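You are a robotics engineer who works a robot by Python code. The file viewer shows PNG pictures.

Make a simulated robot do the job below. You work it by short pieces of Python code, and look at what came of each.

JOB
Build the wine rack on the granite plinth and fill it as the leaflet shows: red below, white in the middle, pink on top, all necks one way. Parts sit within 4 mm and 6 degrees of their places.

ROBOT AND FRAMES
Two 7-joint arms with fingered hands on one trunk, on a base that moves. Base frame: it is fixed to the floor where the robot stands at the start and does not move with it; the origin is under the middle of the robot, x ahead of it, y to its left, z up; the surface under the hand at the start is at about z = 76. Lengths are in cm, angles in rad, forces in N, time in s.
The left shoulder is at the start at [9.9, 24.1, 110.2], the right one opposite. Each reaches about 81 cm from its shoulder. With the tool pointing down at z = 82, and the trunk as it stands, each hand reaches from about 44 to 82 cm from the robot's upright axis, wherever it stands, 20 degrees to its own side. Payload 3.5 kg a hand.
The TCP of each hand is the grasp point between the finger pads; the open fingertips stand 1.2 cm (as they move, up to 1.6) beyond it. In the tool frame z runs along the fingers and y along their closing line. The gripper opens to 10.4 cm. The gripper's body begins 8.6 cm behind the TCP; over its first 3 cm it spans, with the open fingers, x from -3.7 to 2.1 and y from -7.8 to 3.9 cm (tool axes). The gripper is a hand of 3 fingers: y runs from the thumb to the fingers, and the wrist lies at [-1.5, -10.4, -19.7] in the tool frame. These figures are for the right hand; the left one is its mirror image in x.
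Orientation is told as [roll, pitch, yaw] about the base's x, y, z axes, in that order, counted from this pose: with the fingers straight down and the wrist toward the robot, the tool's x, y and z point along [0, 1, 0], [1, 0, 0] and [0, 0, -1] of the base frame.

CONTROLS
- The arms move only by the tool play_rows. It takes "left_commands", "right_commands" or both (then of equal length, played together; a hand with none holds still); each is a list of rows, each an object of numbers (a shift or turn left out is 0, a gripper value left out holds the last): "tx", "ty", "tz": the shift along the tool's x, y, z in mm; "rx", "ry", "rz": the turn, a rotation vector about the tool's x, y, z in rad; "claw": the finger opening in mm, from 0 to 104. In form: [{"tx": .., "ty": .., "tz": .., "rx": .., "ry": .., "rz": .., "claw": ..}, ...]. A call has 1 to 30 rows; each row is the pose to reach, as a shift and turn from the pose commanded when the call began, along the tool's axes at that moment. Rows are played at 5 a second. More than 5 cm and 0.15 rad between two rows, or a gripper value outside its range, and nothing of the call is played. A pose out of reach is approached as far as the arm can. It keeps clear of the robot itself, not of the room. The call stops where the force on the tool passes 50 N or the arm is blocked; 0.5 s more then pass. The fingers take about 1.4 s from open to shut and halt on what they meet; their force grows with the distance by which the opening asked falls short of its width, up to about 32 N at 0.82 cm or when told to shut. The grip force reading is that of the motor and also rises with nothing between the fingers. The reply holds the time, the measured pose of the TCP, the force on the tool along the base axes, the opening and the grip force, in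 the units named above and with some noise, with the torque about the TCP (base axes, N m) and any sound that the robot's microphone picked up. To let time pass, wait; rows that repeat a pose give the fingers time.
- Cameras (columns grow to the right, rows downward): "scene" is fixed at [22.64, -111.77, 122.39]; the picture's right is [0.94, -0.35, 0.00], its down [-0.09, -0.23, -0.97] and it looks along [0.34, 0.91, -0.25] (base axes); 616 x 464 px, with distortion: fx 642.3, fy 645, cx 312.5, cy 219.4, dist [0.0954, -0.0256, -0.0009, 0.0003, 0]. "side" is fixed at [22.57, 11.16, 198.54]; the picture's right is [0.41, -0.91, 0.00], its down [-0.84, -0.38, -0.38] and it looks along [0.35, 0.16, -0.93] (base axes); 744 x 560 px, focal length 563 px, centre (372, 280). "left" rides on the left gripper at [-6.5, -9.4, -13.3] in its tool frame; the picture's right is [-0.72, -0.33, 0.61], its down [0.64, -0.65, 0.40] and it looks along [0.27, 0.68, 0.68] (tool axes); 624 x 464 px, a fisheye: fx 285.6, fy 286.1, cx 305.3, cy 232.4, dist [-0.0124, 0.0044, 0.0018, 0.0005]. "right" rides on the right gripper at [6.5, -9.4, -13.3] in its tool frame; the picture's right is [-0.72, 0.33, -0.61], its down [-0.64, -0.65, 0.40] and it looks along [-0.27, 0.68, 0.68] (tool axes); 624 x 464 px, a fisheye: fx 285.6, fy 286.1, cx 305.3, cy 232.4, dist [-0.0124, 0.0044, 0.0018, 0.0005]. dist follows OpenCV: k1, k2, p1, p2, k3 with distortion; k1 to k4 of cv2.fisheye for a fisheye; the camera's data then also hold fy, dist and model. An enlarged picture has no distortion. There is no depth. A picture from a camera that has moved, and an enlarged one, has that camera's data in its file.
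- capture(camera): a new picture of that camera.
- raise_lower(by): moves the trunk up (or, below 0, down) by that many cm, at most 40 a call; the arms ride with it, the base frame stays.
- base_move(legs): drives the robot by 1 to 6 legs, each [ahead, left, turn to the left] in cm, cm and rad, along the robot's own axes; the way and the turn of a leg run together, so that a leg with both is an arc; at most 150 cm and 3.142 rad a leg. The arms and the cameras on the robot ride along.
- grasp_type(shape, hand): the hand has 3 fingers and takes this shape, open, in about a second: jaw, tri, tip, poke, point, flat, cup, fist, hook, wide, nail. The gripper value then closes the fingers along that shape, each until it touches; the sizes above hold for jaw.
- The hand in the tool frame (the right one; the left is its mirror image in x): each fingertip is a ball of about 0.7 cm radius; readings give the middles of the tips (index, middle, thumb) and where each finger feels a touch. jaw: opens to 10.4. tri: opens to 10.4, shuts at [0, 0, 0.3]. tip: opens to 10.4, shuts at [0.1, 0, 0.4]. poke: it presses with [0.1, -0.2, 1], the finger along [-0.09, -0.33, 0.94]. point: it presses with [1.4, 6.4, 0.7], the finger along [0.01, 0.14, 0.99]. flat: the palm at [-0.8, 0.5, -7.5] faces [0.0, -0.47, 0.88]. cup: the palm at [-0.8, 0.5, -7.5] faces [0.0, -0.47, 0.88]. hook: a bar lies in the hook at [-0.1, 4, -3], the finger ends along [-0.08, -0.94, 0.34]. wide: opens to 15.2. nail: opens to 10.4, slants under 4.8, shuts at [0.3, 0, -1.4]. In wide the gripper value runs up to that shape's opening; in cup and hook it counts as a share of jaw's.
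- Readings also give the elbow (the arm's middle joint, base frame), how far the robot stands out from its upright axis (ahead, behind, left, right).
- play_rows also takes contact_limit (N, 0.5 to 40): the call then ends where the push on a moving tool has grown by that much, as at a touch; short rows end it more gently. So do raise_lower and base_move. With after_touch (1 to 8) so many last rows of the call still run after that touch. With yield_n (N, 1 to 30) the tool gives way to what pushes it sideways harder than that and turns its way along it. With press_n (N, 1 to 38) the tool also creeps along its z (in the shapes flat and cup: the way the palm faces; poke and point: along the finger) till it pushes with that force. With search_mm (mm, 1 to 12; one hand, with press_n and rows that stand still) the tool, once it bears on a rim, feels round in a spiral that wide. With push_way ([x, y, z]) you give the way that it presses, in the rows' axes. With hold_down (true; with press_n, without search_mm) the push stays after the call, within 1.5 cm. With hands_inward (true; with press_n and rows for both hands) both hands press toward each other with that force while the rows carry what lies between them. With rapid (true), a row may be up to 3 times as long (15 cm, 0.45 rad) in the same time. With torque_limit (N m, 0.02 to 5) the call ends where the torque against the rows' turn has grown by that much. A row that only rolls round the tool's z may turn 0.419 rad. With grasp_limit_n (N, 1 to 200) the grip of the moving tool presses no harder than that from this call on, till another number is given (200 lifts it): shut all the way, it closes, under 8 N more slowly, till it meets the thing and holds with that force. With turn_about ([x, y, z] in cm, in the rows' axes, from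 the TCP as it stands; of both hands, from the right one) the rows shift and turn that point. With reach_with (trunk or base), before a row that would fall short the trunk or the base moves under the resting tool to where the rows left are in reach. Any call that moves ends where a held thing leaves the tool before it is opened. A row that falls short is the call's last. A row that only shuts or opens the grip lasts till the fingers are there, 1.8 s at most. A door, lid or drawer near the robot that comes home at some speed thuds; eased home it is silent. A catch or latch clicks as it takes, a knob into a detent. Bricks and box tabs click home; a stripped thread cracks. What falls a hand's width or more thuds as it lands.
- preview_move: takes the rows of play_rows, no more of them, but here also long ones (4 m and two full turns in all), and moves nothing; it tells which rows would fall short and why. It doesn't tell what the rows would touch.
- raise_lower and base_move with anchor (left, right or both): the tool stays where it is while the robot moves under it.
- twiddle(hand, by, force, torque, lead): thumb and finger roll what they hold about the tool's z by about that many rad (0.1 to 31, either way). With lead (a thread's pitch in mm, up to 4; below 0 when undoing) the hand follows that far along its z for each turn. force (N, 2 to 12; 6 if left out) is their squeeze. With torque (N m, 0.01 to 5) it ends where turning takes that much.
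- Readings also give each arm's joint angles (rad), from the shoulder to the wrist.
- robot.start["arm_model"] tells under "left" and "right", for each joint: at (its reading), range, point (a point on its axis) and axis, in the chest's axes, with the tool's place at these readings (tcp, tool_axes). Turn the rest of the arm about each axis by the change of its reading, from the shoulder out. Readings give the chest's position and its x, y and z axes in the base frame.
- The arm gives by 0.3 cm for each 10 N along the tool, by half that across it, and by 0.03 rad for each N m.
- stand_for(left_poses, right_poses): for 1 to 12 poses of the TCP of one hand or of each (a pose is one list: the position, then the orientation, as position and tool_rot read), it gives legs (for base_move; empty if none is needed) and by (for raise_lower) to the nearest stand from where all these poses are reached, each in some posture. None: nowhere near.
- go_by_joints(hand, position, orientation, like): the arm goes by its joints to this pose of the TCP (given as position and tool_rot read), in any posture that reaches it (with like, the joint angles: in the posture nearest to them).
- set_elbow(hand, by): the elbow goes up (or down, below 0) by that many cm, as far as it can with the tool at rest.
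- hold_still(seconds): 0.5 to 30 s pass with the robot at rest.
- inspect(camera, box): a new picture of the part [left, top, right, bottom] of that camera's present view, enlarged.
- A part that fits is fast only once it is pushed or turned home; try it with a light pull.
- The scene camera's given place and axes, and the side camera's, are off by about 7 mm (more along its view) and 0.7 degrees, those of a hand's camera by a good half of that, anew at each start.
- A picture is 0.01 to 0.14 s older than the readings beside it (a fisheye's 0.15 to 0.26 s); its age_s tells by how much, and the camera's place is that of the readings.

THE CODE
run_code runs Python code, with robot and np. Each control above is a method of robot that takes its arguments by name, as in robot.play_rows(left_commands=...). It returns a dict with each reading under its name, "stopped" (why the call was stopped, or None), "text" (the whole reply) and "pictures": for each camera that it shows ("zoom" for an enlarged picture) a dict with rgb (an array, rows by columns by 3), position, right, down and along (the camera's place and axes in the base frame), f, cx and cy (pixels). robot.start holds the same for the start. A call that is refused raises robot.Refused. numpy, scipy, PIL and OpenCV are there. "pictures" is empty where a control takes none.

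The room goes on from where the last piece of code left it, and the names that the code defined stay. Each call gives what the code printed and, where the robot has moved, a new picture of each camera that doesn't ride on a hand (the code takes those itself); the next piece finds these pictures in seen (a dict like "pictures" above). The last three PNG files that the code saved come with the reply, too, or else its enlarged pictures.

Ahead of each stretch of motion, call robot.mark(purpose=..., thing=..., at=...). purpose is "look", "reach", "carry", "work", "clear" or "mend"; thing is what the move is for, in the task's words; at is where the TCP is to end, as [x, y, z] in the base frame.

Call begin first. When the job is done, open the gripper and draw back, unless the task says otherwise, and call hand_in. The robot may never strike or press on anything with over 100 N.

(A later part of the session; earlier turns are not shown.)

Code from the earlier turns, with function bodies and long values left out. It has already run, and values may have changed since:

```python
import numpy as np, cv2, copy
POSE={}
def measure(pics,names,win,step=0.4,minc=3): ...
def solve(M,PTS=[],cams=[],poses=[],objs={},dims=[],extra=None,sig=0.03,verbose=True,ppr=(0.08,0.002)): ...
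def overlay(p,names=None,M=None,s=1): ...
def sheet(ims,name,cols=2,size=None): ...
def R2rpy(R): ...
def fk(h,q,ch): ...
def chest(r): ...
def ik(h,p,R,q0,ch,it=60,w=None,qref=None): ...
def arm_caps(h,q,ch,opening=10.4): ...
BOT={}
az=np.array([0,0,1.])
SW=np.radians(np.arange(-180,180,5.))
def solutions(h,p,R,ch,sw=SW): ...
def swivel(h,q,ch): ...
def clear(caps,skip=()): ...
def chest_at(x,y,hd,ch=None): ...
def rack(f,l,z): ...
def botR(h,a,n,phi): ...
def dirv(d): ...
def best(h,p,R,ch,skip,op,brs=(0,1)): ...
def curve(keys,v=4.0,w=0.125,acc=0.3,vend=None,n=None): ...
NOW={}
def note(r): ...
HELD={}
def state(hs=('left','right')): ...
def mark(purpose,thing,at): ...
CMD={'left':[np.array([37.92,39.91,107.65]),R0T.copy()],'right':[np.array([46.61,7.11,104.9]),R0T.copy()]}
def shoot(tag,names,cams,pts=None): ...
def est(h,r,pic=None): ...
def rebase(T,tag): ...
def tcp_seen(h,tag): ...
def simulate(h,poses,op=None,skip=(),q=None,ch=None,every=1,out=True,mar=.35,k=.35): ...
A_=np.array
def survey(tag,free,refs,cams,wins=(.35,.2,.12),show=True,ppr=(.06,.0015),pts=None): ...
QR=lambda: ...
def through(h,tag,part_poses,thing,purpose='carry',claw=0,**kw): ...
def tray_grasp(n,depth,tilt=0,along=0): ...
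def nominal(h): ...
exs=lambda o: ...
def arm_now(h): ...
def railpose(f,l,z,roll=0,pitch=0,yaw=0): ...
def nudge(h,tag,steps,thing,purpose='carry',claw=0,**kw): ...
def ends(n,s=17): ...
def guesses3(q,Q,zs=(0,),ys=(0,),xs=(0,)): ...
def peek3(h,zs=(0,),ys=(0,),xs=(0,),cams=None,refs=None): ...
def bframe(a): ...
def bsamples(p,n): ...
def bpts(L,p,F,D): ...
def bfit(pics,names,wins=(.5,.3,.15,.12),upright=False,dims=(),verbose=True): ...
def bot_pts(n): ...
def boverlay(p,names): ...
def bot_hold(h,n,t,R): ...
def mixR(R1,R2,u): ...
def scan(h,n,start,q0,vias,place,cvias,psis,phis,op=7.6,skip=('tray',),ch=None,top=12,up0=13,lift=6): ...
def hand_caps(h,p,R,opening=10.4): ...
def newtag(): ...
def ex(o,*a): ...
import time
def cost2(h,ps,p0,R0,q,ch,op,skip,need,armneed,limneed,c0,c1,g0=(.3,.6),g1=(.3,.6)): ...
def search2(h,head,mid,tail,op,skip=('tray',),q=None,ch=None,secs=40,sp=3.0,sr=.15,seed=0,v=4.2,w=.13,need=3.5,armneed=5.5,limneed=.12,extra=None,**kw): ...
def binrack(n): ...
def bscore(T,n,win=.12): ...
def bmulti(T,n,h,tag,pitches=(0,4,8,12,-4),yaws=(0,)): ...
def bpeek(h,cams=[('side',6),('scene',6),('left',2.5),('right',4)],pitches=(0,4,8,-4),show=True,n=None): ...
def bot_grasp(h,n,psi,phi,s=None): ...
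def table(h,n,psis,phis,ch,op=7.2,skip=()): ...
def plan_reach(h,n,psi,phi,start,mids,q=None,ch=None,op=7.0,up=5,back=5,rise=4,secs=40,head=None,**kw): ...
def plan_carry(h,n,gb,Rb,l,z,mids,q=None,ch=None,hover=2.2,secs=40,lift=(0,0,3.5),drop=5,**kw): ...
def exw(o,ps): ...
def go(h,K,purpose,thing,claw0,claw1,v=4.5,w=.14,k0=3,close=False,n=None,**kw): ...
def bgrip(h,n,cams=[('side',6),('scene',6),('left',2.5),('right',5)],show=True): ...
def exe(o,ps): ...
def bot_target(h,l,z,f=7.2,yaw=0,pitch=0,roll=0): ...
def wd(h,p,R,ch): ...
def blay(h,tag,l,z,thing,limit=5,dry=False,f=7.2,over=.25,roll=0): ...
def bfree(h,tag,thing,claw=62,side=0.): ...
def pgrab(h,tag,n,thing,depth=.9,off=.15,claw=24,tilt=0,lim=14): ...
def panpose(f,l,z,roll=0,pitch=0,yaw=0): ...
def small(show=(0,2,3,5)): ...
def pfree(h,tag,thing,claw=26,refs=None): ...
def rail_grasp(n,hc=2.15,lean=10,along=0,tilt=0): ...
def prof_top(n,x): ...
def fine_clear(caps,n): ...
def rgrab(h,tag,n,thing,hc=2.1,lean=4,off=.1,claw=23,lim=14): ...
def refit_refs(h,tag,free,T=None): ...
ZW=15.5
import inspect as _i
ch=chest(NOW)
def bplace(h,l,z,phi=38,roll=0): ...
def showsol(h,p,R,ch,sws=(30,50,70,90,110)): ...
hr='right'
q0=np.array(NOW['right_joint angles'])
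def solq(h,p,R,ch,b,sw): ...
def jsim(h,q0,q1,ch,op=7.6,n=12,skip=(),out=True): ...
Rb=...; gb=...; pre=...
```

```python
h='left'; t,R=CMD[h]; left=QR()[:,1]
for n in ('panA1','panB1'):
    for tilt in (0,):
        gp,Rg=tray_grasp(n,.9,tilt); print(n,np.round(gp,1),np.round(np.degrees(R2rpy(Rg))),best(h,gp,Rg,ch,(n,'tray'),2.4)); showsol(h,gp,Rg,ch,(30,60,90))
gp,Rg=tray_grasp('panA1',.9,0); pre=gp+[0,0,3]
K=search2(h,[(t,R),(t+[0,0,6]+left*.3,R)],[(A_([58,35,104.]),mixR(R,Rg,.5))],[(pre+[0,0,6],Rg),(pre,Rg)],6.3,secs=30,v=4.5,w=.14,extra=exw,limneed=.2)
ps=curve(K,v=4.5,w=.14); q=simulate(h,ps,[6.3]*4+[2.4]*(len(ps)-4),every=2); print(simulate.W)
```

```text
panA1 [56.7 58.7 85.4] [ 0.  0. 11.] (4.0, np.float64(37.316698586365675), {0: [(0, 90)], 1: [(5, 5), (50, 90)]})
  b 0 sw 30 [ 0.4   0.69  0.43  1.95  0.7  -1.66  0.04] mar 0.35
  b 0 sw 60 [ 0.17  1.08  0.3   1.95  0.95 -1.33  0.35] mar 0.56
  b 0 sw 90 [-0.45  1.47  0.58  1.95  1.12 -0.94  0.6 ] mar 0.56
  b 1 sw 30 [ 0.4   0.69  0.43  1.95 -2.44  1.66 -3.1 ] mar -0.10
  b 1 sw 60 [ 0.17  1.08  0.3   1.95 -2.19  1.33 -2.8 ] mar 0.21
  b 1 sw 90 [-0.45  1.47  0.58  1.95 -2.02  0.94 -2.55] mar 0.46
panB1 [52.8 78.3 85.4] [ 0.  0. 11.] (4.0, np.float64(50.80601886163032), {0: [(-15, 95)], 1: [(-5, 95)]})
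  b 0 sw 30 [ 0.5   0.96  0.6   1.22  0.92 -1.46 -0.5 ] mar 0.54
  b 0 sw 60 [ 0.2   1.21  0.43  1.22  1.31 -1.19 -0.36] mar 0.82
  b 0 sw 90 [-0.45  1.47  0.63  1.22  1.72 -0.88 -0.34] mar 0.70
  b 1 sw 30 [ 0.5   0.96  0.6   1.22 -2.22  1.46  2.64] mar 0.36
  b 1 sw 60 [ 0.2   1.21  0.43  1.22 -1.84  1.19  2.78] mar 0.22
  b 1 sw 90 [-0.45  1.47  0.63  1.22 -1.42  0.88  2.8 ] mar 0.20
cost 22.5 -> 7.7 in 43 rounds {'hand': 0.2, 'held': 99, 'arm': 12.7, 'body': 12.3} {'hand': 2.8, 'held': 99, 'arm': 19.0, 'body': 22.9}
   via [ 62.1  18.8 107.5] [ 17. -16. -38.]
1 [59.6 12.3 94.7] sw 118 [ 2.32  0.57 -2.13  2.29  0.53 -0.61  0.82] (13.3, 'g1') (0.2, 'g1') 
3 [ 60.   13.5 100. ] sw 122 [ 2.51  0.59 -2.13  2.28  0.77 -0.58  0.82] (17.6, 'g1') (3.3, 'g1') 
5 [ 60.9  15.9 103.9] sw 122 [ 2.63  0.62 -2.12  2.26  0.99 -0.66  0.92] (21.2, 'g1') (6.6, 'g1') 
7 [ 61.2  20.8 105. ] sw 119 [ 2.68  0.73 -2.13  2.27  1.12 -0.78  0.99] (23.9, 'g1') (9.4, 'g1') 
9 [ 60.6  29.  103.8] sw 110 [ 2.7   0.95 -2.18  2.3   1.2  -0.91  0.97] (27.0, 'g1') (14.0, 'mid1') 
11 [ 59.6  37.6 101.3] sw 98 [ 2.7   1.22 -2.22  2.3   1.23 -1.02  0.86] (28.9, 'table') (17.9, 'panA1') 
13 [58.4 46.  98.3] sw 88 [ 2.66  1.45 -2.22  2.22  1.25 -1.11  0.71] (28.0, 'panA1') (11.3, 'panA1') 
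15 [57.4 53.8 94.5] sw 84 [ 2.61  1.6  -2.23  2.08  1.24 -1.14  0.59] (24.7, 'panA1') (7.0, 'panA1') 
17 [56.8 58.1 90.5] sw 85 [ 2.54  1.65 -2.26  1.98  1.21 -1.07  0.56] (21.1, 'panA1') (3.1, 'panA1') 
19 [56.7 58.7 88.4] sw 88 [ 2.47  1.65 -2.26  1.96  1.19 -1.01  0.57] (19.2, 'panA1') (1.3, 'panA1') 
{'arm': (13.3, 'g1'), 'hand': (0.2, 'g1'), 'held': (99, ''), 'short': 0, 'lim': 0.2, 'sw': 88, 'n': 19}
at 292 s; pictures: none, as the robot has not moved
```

```python
r=go(h,K,'reach','panel',63,24,k0=4)
tag=newtag(); survey(tag,{'panA1':range(6)},['shortA'],[('side',6),('left',2.5)]) if False else None
tagb=bpeek('left',cams=[('side',6),('scene',6),('right',4)],n='g1',pitches=(0,),show=False)
```

```text
left pos [56.65 58.6  88.51] rpy [ 0.17  0.   11.63] | cmd err [-0.09 -0.08  0.07] [0.17 0.03 0.22] | fk-pos [-0.14  0.13  0.12] 
   F [0.9, -0.2, 0.4] M [0.0, 0.01, 0.02] grip 2.28 0.1 q [2.32, 1.646, -2.122, 1.97, 1.185, -0.998, 0.586] sw 89
t 296.5 chest [18.53, 8.65, 110.48] lean 12.9 base [10.39, 8.06, 0.049] stopped: None
None [[-0.64, 1.73, 0.4], [1.09, 1.87, 0.41], [-0.01, -2.01, 0.32]]
Traceback (most recent call last):
  File "code191", line 3, in <module>
    tagb=bpeek('left',cams=[('side',6),('scene',6),('right',4)],n='g1',pitches=(0,),show=False)
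  File "code94", line 7, in bpeek
    poses=sorted(set(p['pose'] for p in T if p['cam'] in MOUNT)); bmulti(T,n,h,tag,pitches)
                                                                  ~~~~~~^^^^^^^^^^^^^^^^^^^
  File "code92", line 10, in bmulti
    t,R=tcp_seen(h,tag); b0=dict(BOT[n]); out=[]
        ~~~~~~~~^^^^^^^
  File "code22", line 24, in tcp_seen
    t,R=TCPS[h+tag]; e=POSE.get(h+tag,np.zeros(6)); o=t+R@MOUNT[h][0]+e[:3]; R2=Rv(e[3:])@R; return o-R2@MOUNT[h][0],R2
        ~~~~^^^^^^^
KeyError: 'left185'
at 297 s; pictures: scene, side, 1675_zoom.png, 1677_zoom.png, 1678_zoom.png
```

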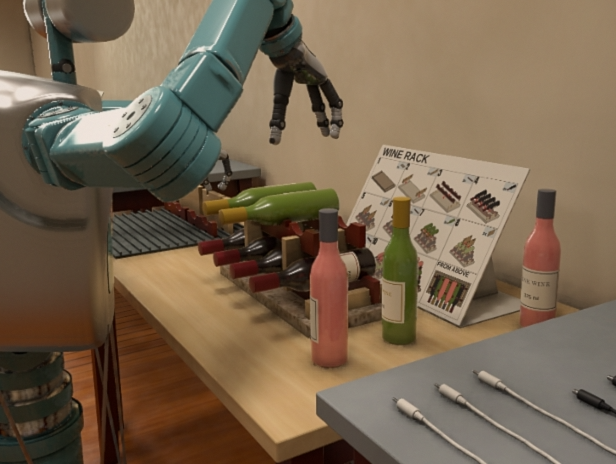

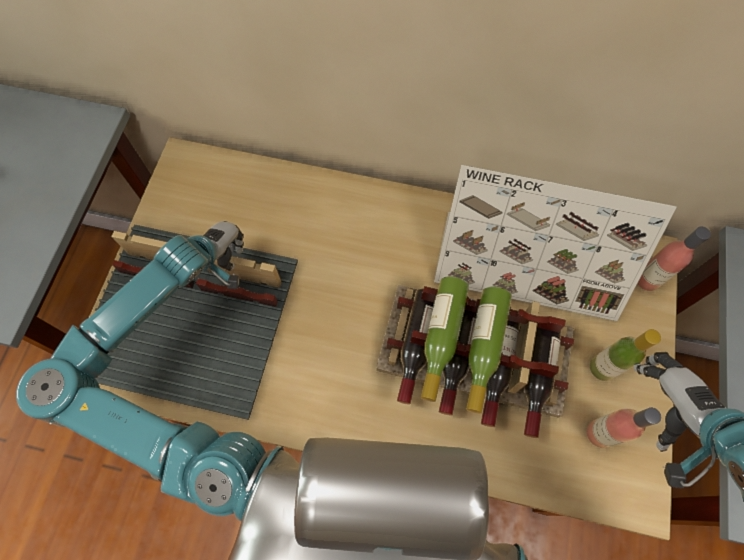

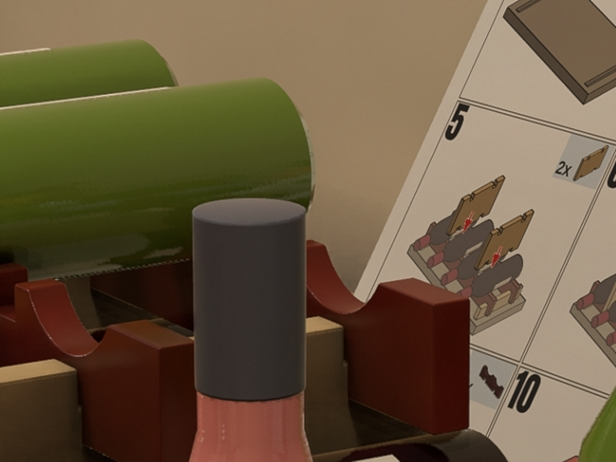

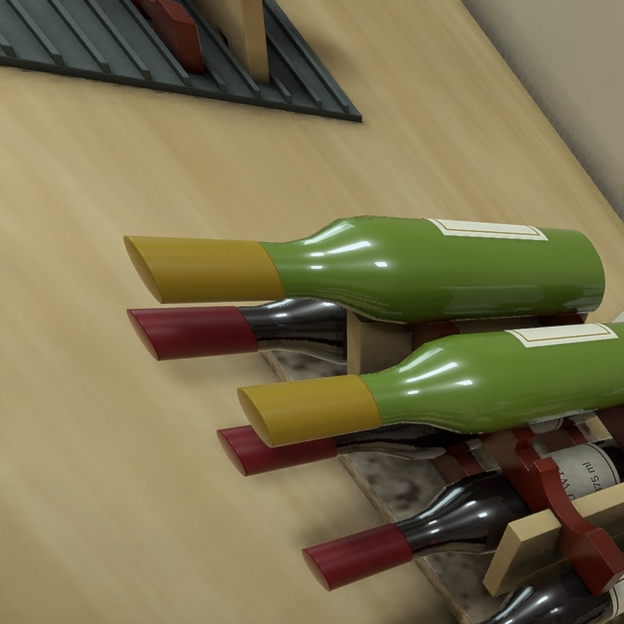

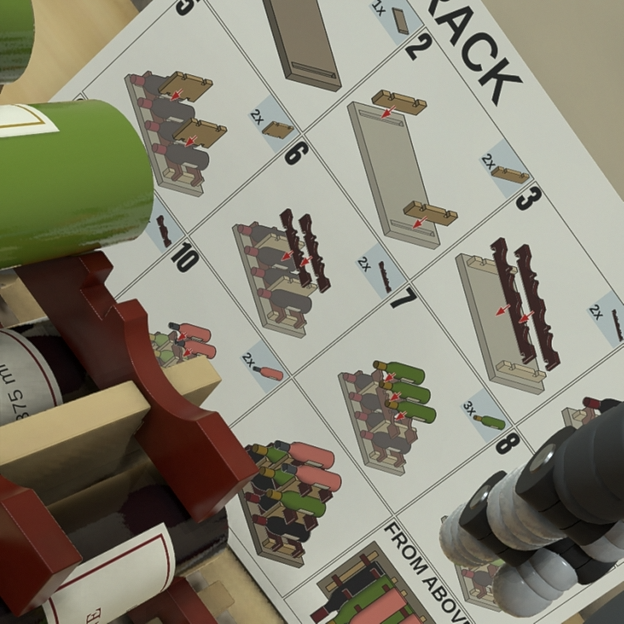

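```python
h='right'; ch=chest(NOW); print(BOT['g3'],BOT['p1'],BOT['p2'])
tag=newtag(); T=shoot(tag,[],[('side',6),('scene',6),('right',3)],pts=bot_pts('g3')); rebase(T,tag); bfit(T,['g3'],wins=(.5,.3,.15),upright=True)
sheet([boverlay(p,['g3']) for p in T][:6],'a.png',3,size=.7)
q0=np.array(NOW['right_joint angles']); res=[]
for psi in (100,106):
  gb,Rb=bot_grasp(h,'g3',psi,38)
  for back in (4,7,10):
    for upz in (12,15,18):
      for phi in (38,55,70):
        Rp=botR(h,az,dirv(psi),phi); pre=gb-dirv(psi)*back+[0,0,upz]
        for sw in (75,90,105):
            s=solutions(h,pre,Rp,ch)
            if s is None or s['d']>55: continue
            i=int(np.argmin(abs(np.degrees(SW)-sw))); q1=s['q'][1,i]
            if s['mar'][1,i]<.25 or q1[6]<0: continue
            W=jsim(h,q0,q1,ch,out=False,n=14)
            if W[1]>4 and W[2]<15: res.append((round(float(np.abs(q1-q0).sum()+.1*upz+.05*back),2),psi,back,upz,phi,sw,W,np.round(q1,2)))
for x in sorted(res,key=lambda x:x[0])[:20]: print(x)
```

```text
{'p': array([ 70.45, -22.85,  75.82]), 'a': array([0., 0., 1.])} {'p': array([ 56.62, -26.16,  75.82]), 'a': array([0., 0., 1.])} {'p': array([ 95.14, -26.74,  75.82]), 'a': array([0., 0., 1.])}
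g3 [ 70.46 -22.83  75.82] [0. 0. 1.] sd [0.01 0.01] {'side': (77, 107), 'scene': (102, 114), 'right': (28, 87)}
at 297 s; pictures: a.png
```

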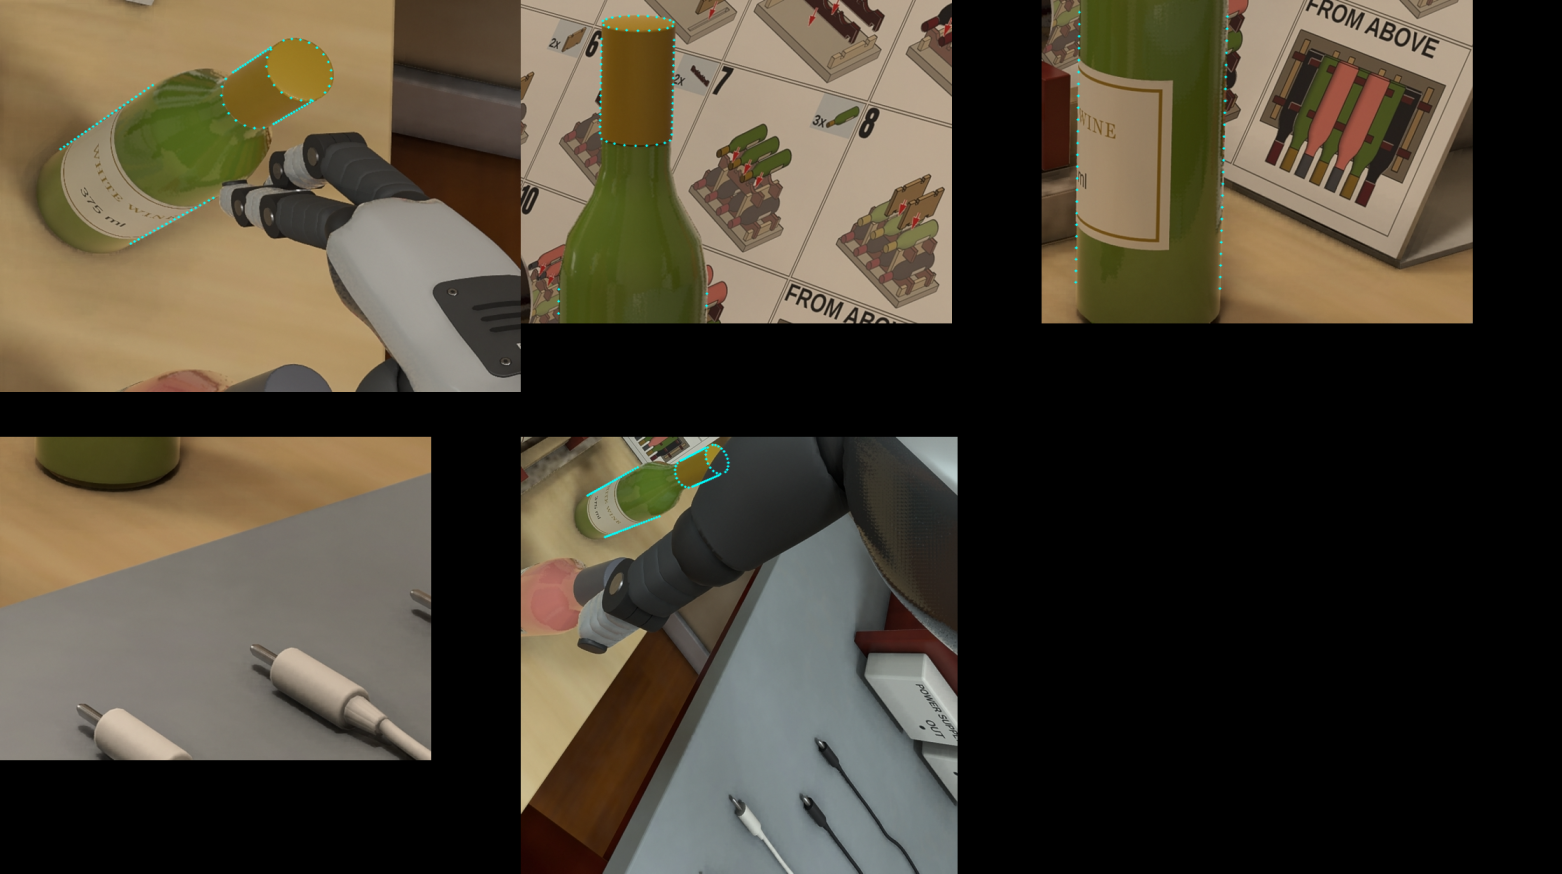

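```python
res=[]
for psi in (100,108):
  gb,Rb=bot_grasp(h,'g3',psi,38)
  for back in (4,8,12):
    for upz in (14,18,22):
      for phi in (38,55,70):
        Rp=botR(h,az,dirv(psi),phi); pre=gb-dirv(psi)*back+[0,0,upz]
        for sw in (75,90,105):
            s=solutions(h,pre,Rp,ch)
            if s is None or s['d']>56: continue
            i=int(np.argmin(abs(np.degrees(SW)-sw))); q1=s['q'][1,i]
            if s['mar'][1,i]<.15 or q1[6]<0: continue
            W=jsim(h,q0,q1,ch,out=False,n=14)
            res.append((psi,back,upz,phi,sw,round(s['d'],1),round(s['mar'][1,i],2),W,np.round(q1,2)))
print(len(res))
for x in sorted(res,key=lambda x:-x[7][1])[:25]: print(x)
c=robot.capture(camera='right')['pictures']['right']
from PIL import Image
Image.fromarray(c['rgb']).resize((1248,928)).save('a.png')
```

```text
23
(108, 12, 22, 70, 75, np.float64(56.0), np.float64(0.17), array([ 16.3,   8.2,   9.4, 106.5]), array([ 2.08,  0.98, -1.47,  0.76, -1.15,  1.45,  2.83]))
(108, 12, 18, 70, 75, np.float64(55.1), np.float64(0.16), array([ 16. ,   6.3,  10.1, 102.6]), array([ 1.94,  1.04, -1.38,  0.86, -1.18,  1.38,  2.84]))
(108, 12, 22, 70, 90, np.float64(56.0), np.float64(0.23), array([ 18.3,   5.5,   8.9, 105.5]), array([ 2.24,  0.97, -1.85,  0.76, -0.9 ,  1.36,  2.78]))
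(108, 12, 14, 70, 75, np.float64(54.5), np.float64(0.17), array([15.7,  4.8, 10.9, 98.6]), array([ 1.79,  1.07, -1.28,  0.93, -1.21,  1.31,  2.83]))
(108, 12, 18, 70, 90, np.float64(55.1), np.float64(0.22), array([ 18.2,   3.9,   9.4, 102.3]), array([ 2.15,  1.04, -1.8 ,  0.86, -0.93,  1.28,  2.78]))
(100, 12, 22, 55, 105, np.float64(55.6), np.float64(0.17), array([ 20.3,   2.8,   8.9, 103.6]), array([ 2.4 ,  1.03, -2.27,  0.81, -0.47,  1.27,  2.83]))
(108, 8, 22, 55, 105, np.float64(55.6), np.float64(0.22), array([ 19.5,   2.8,   8.3, 103.7]), array([ 2.34,  0.97, -2.19,  0.8 , -0.45,  1.32,  2.78]))
(108, 12, 22, 70, 105, np.float64(56.0), np.float64(0.3), array([ 20. ,   2.8,   9.3, 104.1]), array([ 2.39,  0.93, -2.21,  0.76, -0.64,  1.29,  2.7 ]))
(108, 12, 14, 70, 90, np.float64(54.5), np.float64(0.23), array([17.8,  2.4, 10. , 98.6]), array([ 2.03,  1.08, -1.72,  0.93, -0.96,  1.21,  2.77]))
(100, 8, 18, 38, 105, np.float64(54.3), np.float64(0.16), array([ 17.8,   1.4,   8.2, 100.9]), array([ 2.2 ,  1.13, -2.15,  0.94, -0.27,  1.2 ,  2.84]))
(108, 4, 18, 38, 105, np.float64(54.4), np.float64(0.19), array([ 16.7,   1.4,   7.7, 100.9]), array([ 2.15,  1.06, -2.09,  0.93, -0.26,  1.26,  2.81]))
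(108, 12, 18, 70, 105, np.float64(55.1), np.float64(0.31), array([ 19.2,   1.2,   9.6, 101.4]), array([ 2.33,  0.99, -2.19,  0.86, -0.67,  1.2 ,  2.7 ]))
(100, 12, 18, 55, 105, np.float64(54.8), np.float64(0.2), array([ 19.2,   1.1,   9. , 101.1]), array([ 2.33,  1.09, -2.23,  0.89, -0.49,  1.19,  2.8 ]))
(108, 8, 18, 70, 105, np.float64(52.1), np.float64(0.16), array([ 19. ,   0.9,   9.4, 101.9]), array([ 2.45,  1.05, -2.28,  1.13, -0.73,  1.07,  2.85]))
(108, 8, 18, 55, 105, np.float64(54.9), np.float64(0.25), array([ 18.3,   0.8,   8.6, 101.1]), array([ 2.26,  1.02, -2.15,  0.88, -0.47,  1.24,  2.75]))
(108, 8, 14, 55, 90, np.float64(54.5), np.float64(0.18), array([16.8,  0.2,  9. , 98.6]), array([ 1.93,  1.09, -1.66,  0.92, -0.76,  1.25,  2.82]))
(108, 4, 14, 55, 105, np.float64(51.4), np.float64(0.17), array([15.8, -0.2,  8.9, 98.3]), array([ 2.26,  1.11, -2.18,  1.18, -0.54,  1.03,  2.83]))
(100, 12, 14, 55, 105, np.float64(54.4), np.float64(0.24), array([18. , -0.3,  9.4, 98.1]), array([ 2.21,  1.12, -2.16,  0.93, -0.51,  1.13,  2.77]))
(108, 4, 14, 38, 105, np.float64(54.3), np.float64(0.25), array([15.1, -0.3,  8. , 97.9]), array([ 2.02,  1.07, -2.01,  0.94, -0.27,  1.22,  2.75]))
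(108, 12, 14, 70, 105, np.float64(54.5), np.float64(0.32), array([17.8, -0.4,  9.9, 98.2]), array([ 2.24,  1.04, -2.15,  0.93, -0.69,  1.12,  2.68]))
(100, 8, 14, 38, 105, np.float64(54.2), np.float64(0.22), array([16.4, -1.1,  8.4, 98. ]), array([ 2.06,  1.15, -2.05,  0.95, -0.28,  1.16,  2.79]))
(108, 8, 14, 70, 105, np.float64(51.4), np.float64(0.17), array([17.1, -1.1,  9.7, 98.5]), array([ 2.36,  1.09, -2.23,  1.18, -0.76,  1.  ,  2.83]))
(108, 8, 14, 55, 105, np.float64(54.5), np.float64(0.29), array([16.8, -1.4,  8.9, 98.1]), array([ 2.15,  1.05, -2.09,  0.92, -0.49,  1.18,  2.71]))
at 297 s; pictures: a.png
```

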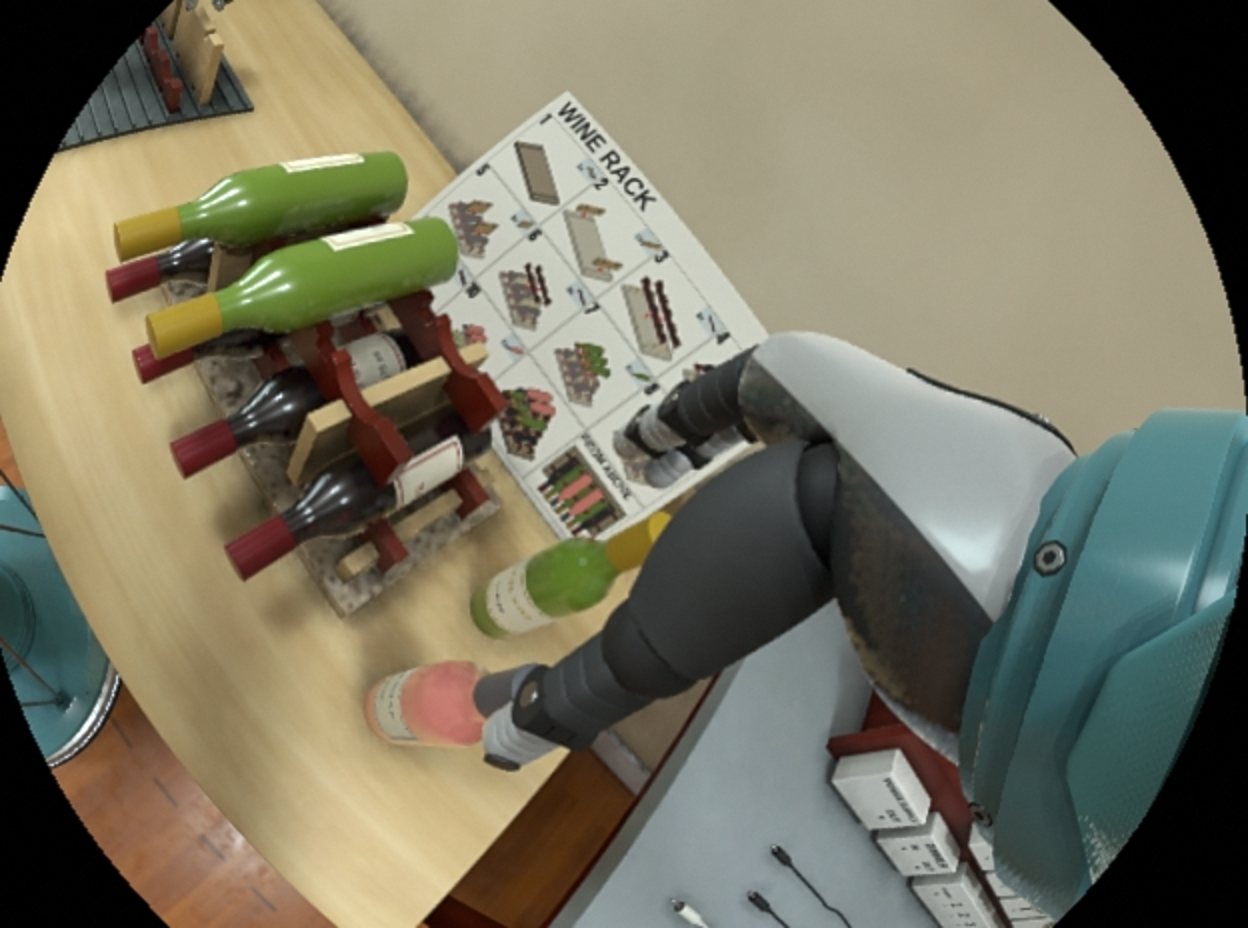

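```python
def cma(f,n,secs,seed=0,sig=1.):
    rs=np.random.default_rng(seed); lam=16; mu=8; wts=np.log(mu+.5)-np.log(np.arange(1,mu+1)); wts/=wts.sum(); mean=np.zeros(n); C=np.eye(n); bx=mean.copy(); bf=f0=f(mean); t0=time.time(); g=0
    while time.time()-t0<secs:
        Y=rs.standard_normal((lam,n))@np.linalg.cholesky(C+1e-9*np.eye(n)).T; F=np.array([f(mean+sig*y) for y in Y]); i=np.argsort(F)[:mu]
        if F[i[0]]<bf: bf=F[i[0]]; bx=mean+sig*Y[i[0]]
        mean=mean+sig*wts@Y[i]; C=.87*C+.13*(Y[i].T*wts)@Y[i]; sig*=.985; g+=1
    print('cost %.1f -> %.1f in %d rounds'%(f0,bf,g)); return bx
qb=A_([2.0,1.0,-1.6,.95,-1.0,1.25,2.4])
def mk(x):
    q1=qb+.15*x[:7]; psi=107+2*x[7]; phi=float(np.clip(38+2*x[8],35,43)); gb,Rb=bot_grasp(h,'g3',psi,phi); t1,R1,*_=fk(h,q1,ch)
    K=[(t1,R1),(gb-dirv(psi)*(5+x[9])+[0,0,4.5+x[10]],Rb),(gb,Rb)]; return q1,psi,phi,K
def f(x):
    q1,psi,phi,K=mk(x); W=jsim(h,q0,q1,ch,out=False,n=12); c=.25*np.abs(q1-q0).sum()+3*max(0,6.5-W[1])+2*max(0,W[2]-14)+3*max(0,8-W[0])
    ps=curve(K,v=4.5,w=.14); c0=dict(hand=6.,held=99,arm=10,body=5); c1=dict(hand=.3,held=99,arm=8,body=5)
    c2,o=cost2(h,ps,*K[0],q1,ch,7.6,('tray',),3.5,5.5,.3,c0,c1)
    return c+c2+8*max(0,.7-o['Q'][-1][3])+8*max(0,.7-q1[3])+8*max(0,.65-np.min(np.asarray(o['Q'])[:,3]))
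x=cma(f,11,70); q1,psi,phi,K=mk(x); print(np.round(q1,2),psi,phi,np.round(K[0][0],1),np.round(np.degrees(R2rpy(K[0][1]))),swivel(h,q1,ch))
print(jsim(h,q0,q1,ch)); ps=curve(K,v=4.5,w=.14); qg=simulate(h,ps,7.6,q=q1); print(simulate.W)
```

```text
cost 20.9 -> 4.2 in 44 rounds
[ 1.78  1.13 -1.31  0.72 -0.89  1.34  2.65] 105.541497114956 35.0 [ 72.6 -38.4 100.1] [32. -8. 14.] 76.7409732437285
0.0 [ 54.2 -21.5 111. ] [ 0. -0. -1.] (25.1, 'p1') (11.0, 'p1') dev 0.0
0.08 [ 56.  -20.3 111.9] [-0.13  0.35 -0.93] (24.5, 'p1') (11.2, 'p1') dev 2.4
0.17 [ 58.8 -19.8 113. ] [-0.12  0.67 -0.73] (23.8, 'p1') (11.6, 'p1') dev 5.2
0.25 [ 62.2 -20.4 114. ] [ 0.05  0.87 -0.49] (23.2, 'p1') (10.4, 'g3') dev 7.9
0.33 [ 65.9 -22.2 114.2] [ 0.31  0.91 -0.29] (22.5, 'p1') (9.2, 'g3') dev 9.9
0.42 [ 69.3 -25.  113.4] [ 0.59  0.79 -0.19] (21.9, 'p1') (8.1, 'g3') dev 10.7
0.5 [ 71.8 -28.2 111.5] [ 0.8   0.56 -0.22] (21.3, 'p1') (7.2, 'g3') dev 10.2
0.58 [ 73.2 -31.4 109. ] [ 0.88  0.31 -0.37] (20.7, 'p1') (6.6, 'g3') dev 8.4
0.67 [ 73.5 -34.  106.2] [ 0.8   0.11 -0.59] (20.0, 'p1') (6.5, 'g3') dev 6.0
0.75 [ 73.1 -35.9 103.7] [ 0.59  0.03 -0.8 ] (19.3, 'p1') (7.0, 'g3') dev 3.4
0.83 [ 72.5 -37.  101.8] [ 0.33  0.1  -0.94] (18.6, 'p1') (8.3, 'g3') dev 1.4
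0.92 [ 72.2 -37.6 100.6] [ 0.1   0.29 -0.95] (18.0, 'p1') (10.4, 'g3') dev 0.3
1.0 [ 72.6 -38.4 100.1] [-0.01  0.55 -0.84] (17.3, 'p1') (13.0, 'g3') dev 0.0
[ 17.3   6.5  10.7 100.1]
1 [ 72.6 -38.   99.5] sw 77 [ 1.76  1.13 -1.31  0.73 -0.87  1.34  2.66] (17.1, 'p1') (12.6, 'g3') 
2 [ 72.6 -36.8  97.7] sw 79 [ 1.71  1.12 -1.31  0.73 -0.82  1.33  2.66] (16.7, 'p1') (11.5, 'g3') 
3 [ 72.5 -34.8  95. ] sw 82 [ 1.62  1.1  -1.3   0.74 -0.74  1.31  2.67] (16.0, 'p1') (9.3, 'g3') 
4 [ 72.2 -32.   91.6] sw 86 [ 1.51  1.07 -1.3   0.76 -0.65  1.27  2.67] (13.0, 'tableR') (5.9, 'g3') 
5 [ 71.8 -29.1  88.7] sw 88 [ 1.42  1.06 -1.29  0.81 -0.58  1.22  2.68] (9.1, 'tableR') (3.4, 'g3') 
6 [ 71.4 -26.6  86.6] sw 90 [ 1.36  1.05 -1.29  0.89 -0.54  1.15  2.68] (6.5, 'tableR') (1.7, 'g3') 
7 [ 70.9 -24.6  85.4] sw 91 [ 1.32  1.06 -1.3   0.97 -0.52  1.09  2.69] (5.0, 'tableR') (1.0, 'g3') 
8 [ 70.6 -23.3  84.8] sw 92 [ 1.3   1.07 -1.31  1.02 -0.51  1.04  2.7 ] (4.5, 'tableR') (0.8, 'g3') 
9 [ 70.5 -22.8  84.6] sw 93 [ 1.29  1.07 -1.31  1.05 -0.51  1.02  2.7 ] (4.5, 'tableR') (0.8, 'g3') 
{'arm': (4.5, 'tableR'), 'hand': (0.8, 'g3'), 'held': (99, ''), 'short': 0, 'lim': 0.3, 'sw': 93, 'n': 9}
at 297 s; pictures: none, as the robot has not moved
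```

```python
t1,R1=K[0]; mark('reach','white bottle',t1)
r=robot.go_by_joints(hand='right',position=[float(v) for v in t1],orientation=[float(v) for v in R2rpy(R1)],like=[float(v) for v in q1])
note(r); print(r['stopped']); CMD['right']=[t1,R1]; state(['right','left']); ch=chest(NOW)
```

```text
None
right pos [ 72.65 -38.41 100.23] rpy [32.6  -8.02 14.15] | cmd err [0.01 0.03 0.09] [0.22 0.1  0.14] | fk-pos [-0.17 -0.09  0.04] 
   F [0.0, 0.8, 0.8] M [0.0, -0.01, -0.02] grip 10.37 0.1 q [1.772, 1.129, -1.286, 0.721, -0.899, 1.356, 2.656] sw 76
left pos [56.64 58.6  88.53] rpy [ 0.17 -0.11 11.63] | cmd err [-0.1  -0.08  0.09] [ 0.19 -0.08  0.22] | fk-pos [-0.1   0.17  0.15] 
   F [-0.7, 0.1, -0.3] M [-0.03, -0.02, 0.03] grip 2.28 0.1 q [2.32, 1.646, -2.121, 1.97, 1.183, -0.998, 0.586] sw 89
t 302.5 chest [18.53, 8.65, 110.48] lean 12.9 base [10.39, 8.06, 0.049] stopped: None
at 302 s; pictures: scene, side
```

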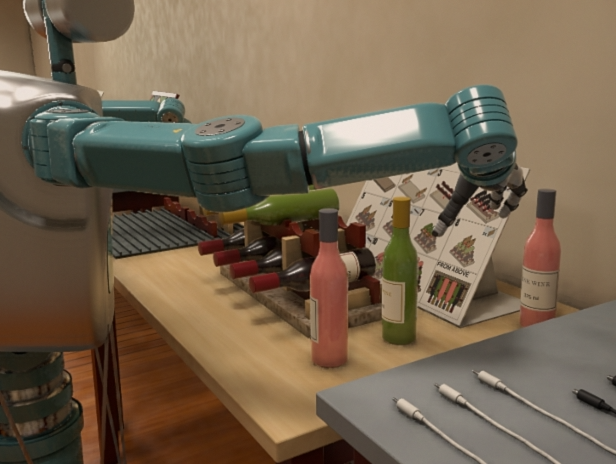

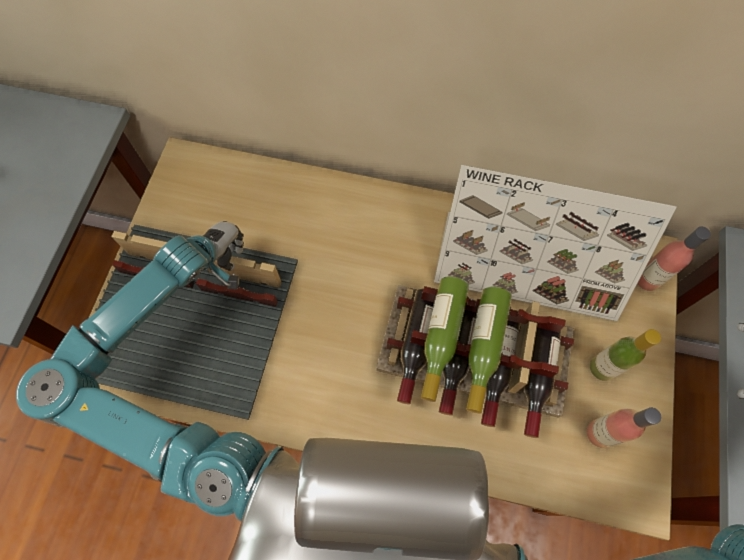

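```python
h='right'; b0=dict(BOT['g3'])
tag=newtag(); T=shoot(tag,[],[('right',2.5)],pts=bot_pts('g3')); rebase(T,tag)
ims=[boverlay(p,['g3']) for p in T]
bfit(T,['g3'],wins=(.6,.35,.15),upright=True); print(BOT['g3']['p']-b0['p']); BOT['g3']=b0
c=robot.capture(camera='right')['pictures']['right']
sheet(ims[:2]+[c['rgb']],'a.png',3,size=.8)
ps=curve([tuple(CMD[h])]+K[1:],v=4.5,w=.14); qg=simulate(h,ps,7.8,out=False); print(simulate.W)
gb,Rb=K[-1]; bot_hold(h,'g3',gb,Rb)
tp,tR=bot_target(h,-8.57,ZW,roll=10); hov=tp+[0,0,2.4]
Kc=search2(h,[(gb,Rb),(gb+[0,0,3.5],Rb)],[(A_([70,-22,100.]),mixR(Rb,tR,.3)),(A_([65,-10,106.]),mixR(Rb,tR,.8))],[(hov+[0,0,5],tR),(hov,tR)],5.2,q=qg,secs=60,v=4.0,w=.125,need=4.5,extra=exe,limneed=.25)
ps2=curve(Kc,v=4.,w=.125); simulate(h,ps2,5.2,q=qg,every=2); print(simulate.W); HELD.pop(h)
```

```text
g3 [ 70.62 -22.22  75.82] [0. 0. 1.] sd [0.02 0.04] {'right': (49, 96)}
[0.16 0.6  0.  ]
{'arm': (4.4, 'tableR'), 'hand': (0.9, 'g3'), 'held': (99, ''), 'short': 0, 'lim': 0.3, 'sw': 92, 'n': 9}
cost 6.0 -> 5.6 in 105 rounds {'hand': 5.3, 'held': -1.1, 'arm': 5.9, 'body': 20.3} {'hand': 1.8, 'held': 0.9, 'arm': 6.3, 'body': 19.7}
   via [ 69.5 -18.   97.5] [ 36. -17.  35.]
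   via [ 67.4 -12.9 102.8] [  5. -24.  63.]
1 [ 70.5 -22.8  85.2] sw 92 [ 1.3   1.08 -1.3   1.07 -0.52  1.02  2.72] (5.1, 'tableR') (5.3, 'p1') (-0.5, 'table') 
3 [ 70.2 -21.8  89.6] sw 90 [ 1.39  1.14 -1.31  1.19 -0.57  1.01  2.74] (9.7, 'p1') (4.8, 'p1') (4.0, 'table') 
5 [ 69.8 -19.6  94.2] sw 86 [ 1.49  1.16 -1.29  1.31 -0.64  1.    2.68] (9.2, 'p1') (5.6, 'p1') (5.1, 'long1') 
7 [ 69.2 -17.5  97.6] sw 82 [ 1.56  1.17 -1.26  1.42 -0.71  1.    2.61] (9.4, 'p1') (7.1, 'p1') (6.1, 'mid1') 
9 [ 68.4 -15.4 100.2] sw 80 [ 1.61  1.17 -1.24  1.53 -0.8   0.99  2.54] (10.1, 'p1') (8.0, 'p1') (5.0, 'mid1') 
11 [ 67.4 -13.2 101.6] sw 78 [ 1.65  1.17 -1.22  1.64 -0.88  0.97  2.46] (10.6, 'p1') (9.0, 'p1') (4.6, 'mid1') 
13 [ 66.2 -10.9 102.1] sw 78 [ 1.67  1.17 -1.21  1.77 -0.98  0.93  2.37] (10.8, 'p1') (8.8, 'p1') (4.5, 'mid1') 
15 [ 64.9  -8.6 101.8] sw 78 [ 1.68  1.17 -1.21  1.9  -1.08  0.88  2.29] (10.7, 'p1') (8.3, 'mid2') (4.9, 'mid1') 
17 [ 63.5  -6.2 100.7] sw 80 [ 1.67  1.16 -1.23  2.02 -1.21  0.82  2.22] (10.1, 'p1') (6.3, 'g2') (4.8, 'mid1') 
19 [62.7 -4.8 97.8] sw 82 [ 1.63  1.16 -1.27  2.11 -1.34  0.74  2.17] (8.1, 'p1') (3.1, 'g2') (2.7, 'mid1') 
21 [62.6 -4.6 96. ] sw 83 [ 1.59  1.17 -1.3   2.12 -1.38  0.7   2.15] (6.8, 'p1') (1.8, 'g2') (0.9, 'mid1') 
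{'arm': (5.1, 'tableR'), 'hand': (1.8, 'g2'), 'held': (-0.5, 'table'), 'short': 0, 'lim': 0.26, 'sw': 84, 'n': 21}
at 302 s; pictures: a.png
```

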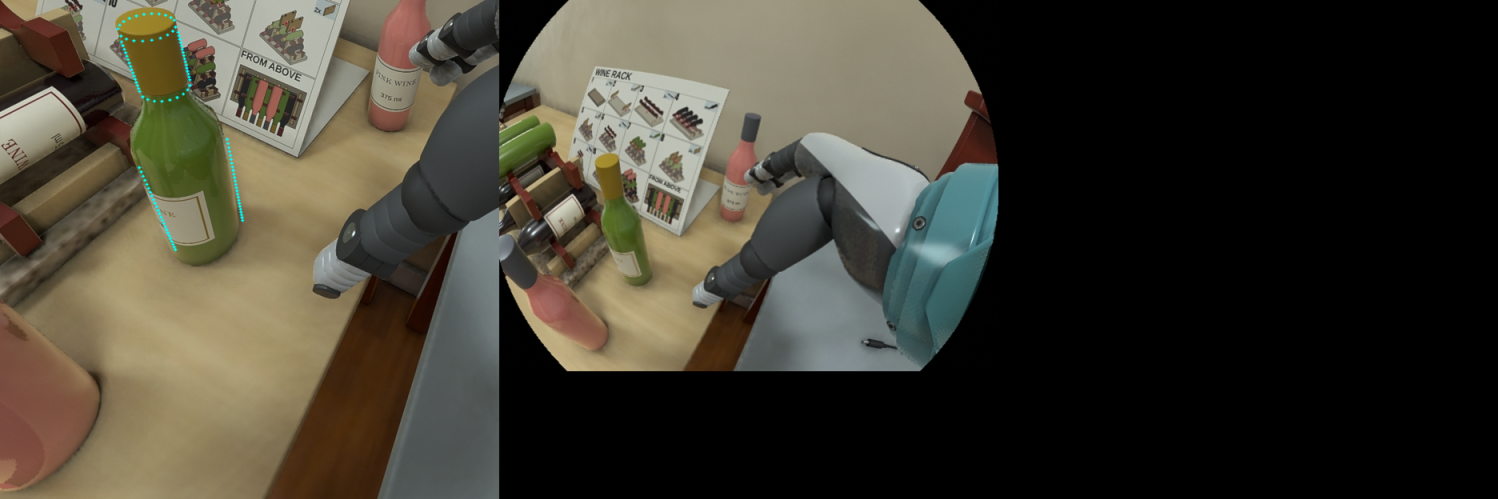

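```python
print({k:np.round(np.r_[v[:3],np.degrees(v[3:])],2) for k,v in POSE.items() if k.startswith('right') and k[5:].isdigit() and int(k[5:])>176})
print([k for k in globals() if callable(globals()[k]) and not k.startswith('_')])
tag=newtag(); T=shoot(tag,[],[('right',2.5)],pts=np.vstack([bot_pts('g3'),bot_pts('p1'),bot_pts('p2'),[rack(0,-15,3),rack(0,-8,10),rack(5,-17,0),rack(-5,-17,0)]])); rebase(T,tag)
poses=sorted(set(p['pose'] for p in T))
for win in(.6,.4,.25,.15):
    M=measure(T,bpeek.refs,win); solve(M,poses=poses,objs={},ppr=(.15,.008),verbose=win<.2)
print([(k,POSE[k][:3],np.degrees(POSE[k][3:])) for k in poses])
sheet([boverlay(p,['g3','p1','p2']) for p in T][:6],'a.png',3,size=.8); sheet([overlay(p) for p in T][:6],'b.png',3,size=.8)
```

```text
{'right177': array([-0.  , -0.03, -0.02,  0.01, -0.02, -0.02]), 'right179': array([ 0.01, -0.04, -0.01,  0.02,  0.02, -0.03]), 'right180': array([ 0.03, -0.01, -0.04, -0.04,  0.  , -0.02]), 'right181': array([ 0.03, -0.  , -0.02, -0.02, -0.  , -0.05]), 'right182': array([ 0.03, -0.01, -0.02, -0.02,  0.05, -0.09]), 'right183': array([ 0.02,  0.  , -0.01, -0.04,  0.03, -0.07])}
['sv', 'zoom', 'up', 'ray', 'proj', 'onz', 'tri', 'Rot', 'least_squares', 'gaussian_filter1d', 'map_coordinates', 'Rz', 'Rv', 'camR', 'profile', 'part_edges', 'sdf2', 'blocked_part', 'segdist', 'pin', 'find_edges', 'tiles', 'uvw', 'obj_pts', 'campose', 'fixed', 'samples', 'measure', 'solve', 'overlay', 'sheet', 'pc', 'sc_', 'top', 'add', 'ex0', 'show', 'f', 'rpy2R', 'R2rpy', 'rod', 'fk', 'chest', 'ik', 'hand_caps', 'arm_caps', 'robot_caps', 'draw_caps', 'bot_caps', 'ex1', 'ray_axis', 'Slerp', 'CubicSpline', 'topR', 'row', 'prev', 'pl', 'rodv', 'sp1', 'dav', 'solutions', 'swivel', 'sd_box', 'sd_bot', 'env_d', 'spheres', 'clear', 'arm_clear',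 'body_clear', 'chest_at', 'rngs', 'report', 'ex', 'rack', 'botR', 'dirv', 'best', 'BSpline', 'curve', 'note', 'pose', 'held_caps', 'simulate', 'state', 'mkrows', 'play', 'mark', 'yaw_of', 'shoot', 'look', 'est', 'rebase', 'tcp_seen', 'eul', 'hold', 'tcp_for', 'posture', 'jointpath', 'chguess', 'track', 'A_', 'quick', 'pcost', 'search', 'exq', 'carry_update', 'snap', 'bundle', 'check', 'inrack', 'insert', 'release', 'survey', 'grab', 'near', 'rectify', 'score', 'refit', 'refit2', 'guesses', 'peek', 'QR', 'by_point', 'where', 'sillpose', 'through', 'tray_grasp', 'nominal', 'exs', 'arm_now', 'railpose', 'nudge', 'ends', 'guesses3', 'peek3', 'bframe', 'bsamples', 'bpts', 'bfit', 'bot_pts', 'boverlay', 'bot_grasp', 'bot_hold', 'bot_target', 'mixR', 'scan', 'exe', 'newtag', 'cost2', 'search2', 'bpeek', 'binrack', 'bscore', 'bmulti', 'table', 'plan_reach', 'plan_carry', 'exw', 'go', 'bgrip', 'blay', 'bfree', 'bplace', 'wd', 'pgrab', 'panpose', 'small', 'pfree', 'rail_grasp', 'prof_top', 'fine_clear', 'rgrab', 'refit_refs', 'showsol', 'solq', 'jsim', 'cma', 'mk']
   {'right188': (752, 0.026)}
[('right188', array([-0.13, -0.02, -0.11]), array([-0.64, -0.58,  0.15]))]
at 302 s; pictures: a.png, b.png
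```

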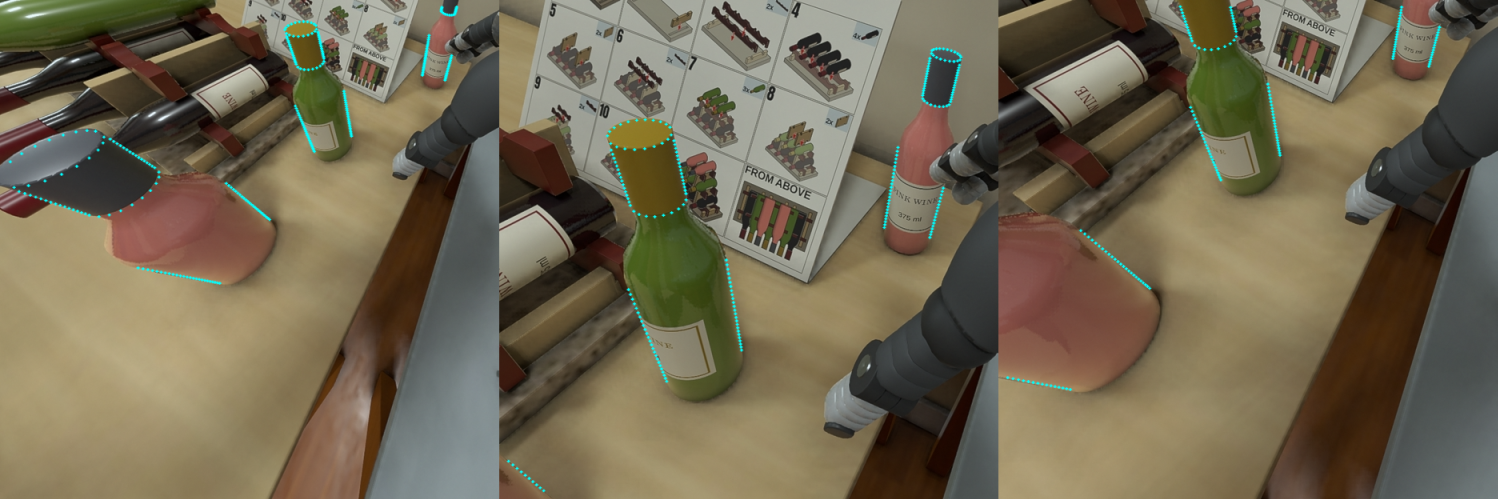

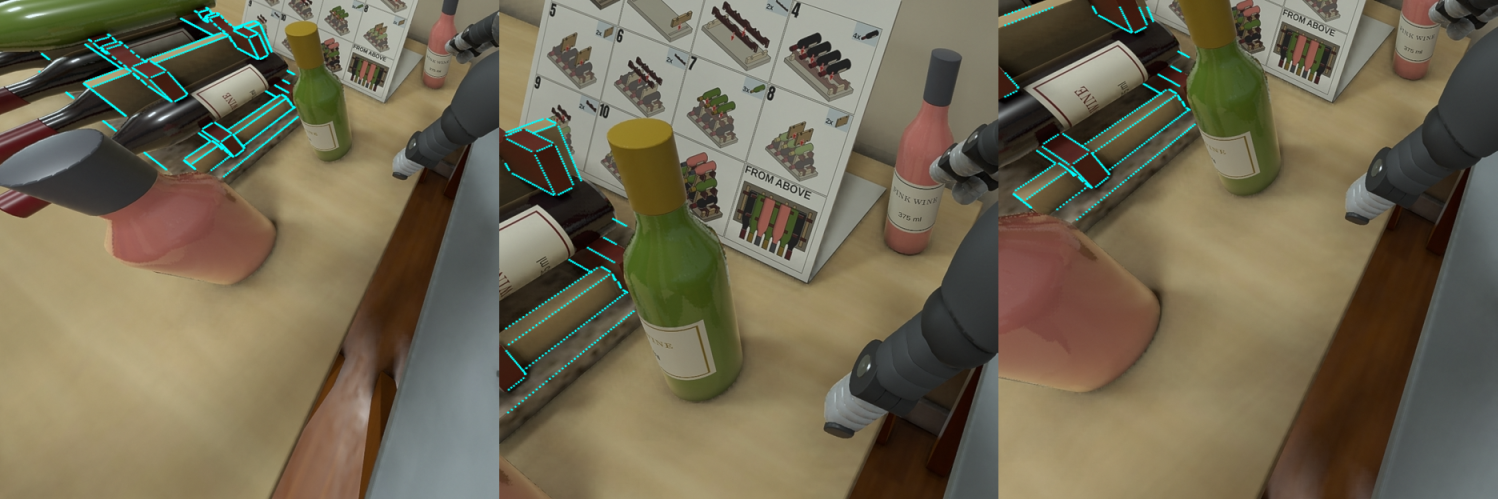

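```python
print(tcp_seen(h,tag)[0]-est(h,NOW)[0])
r=go(h,K,'reach','white bottle',80,80,close=True,grasp_limit_n=200)
tag=bgrip(h,'g3',cams=[('side',6),('scene',6),('right',2.5)])
```

```text
[ 0.04 -0.13 -0.07]
right pos [ 70.48 -22.63  84.73] rpy [54.72 -0.06 15.47] | cmd err [0.02 0.2  0.16] [-0.26 -0.13 -0.07] | fk-pos [-0.14  0.01 -0.04] 
   F [0.9, 1.0, 0.5] M [0.0, -0.02, 0.08] grip 4.57 31.8 q [1.26, 1.077, -1.25, 1.073, -0.555, 1.012, 2.73] sw 91
t 306.5 chest [18.53, 8.66, 110.49] lean 12.9 base [10.39, 8.06, 0.049] stopped: None
[[0.42, 2.6, 0.31], [-1.06, 2.7, 0.43], [0.0, -3.07, 0.26]] [[0.67, 2.99, 0.4], [-1.21, 3.1, 0.46], [0.05, -3.51, 0.28]]
g3 [ 70.41 -22.86  75.84] [ 0. -0.  1.] sd [0.01 0.01 0.02 0.01 0.01] {'side': (86, 101), 'scene': (53, 61), 'right': (21, 43)}
in hand: tilt 35.3, s 8.87 off axis [0.14 0.04 0.19] [ 0.82  0.   -0.58]
at 306 s; pictures: scene, side, a.png
```

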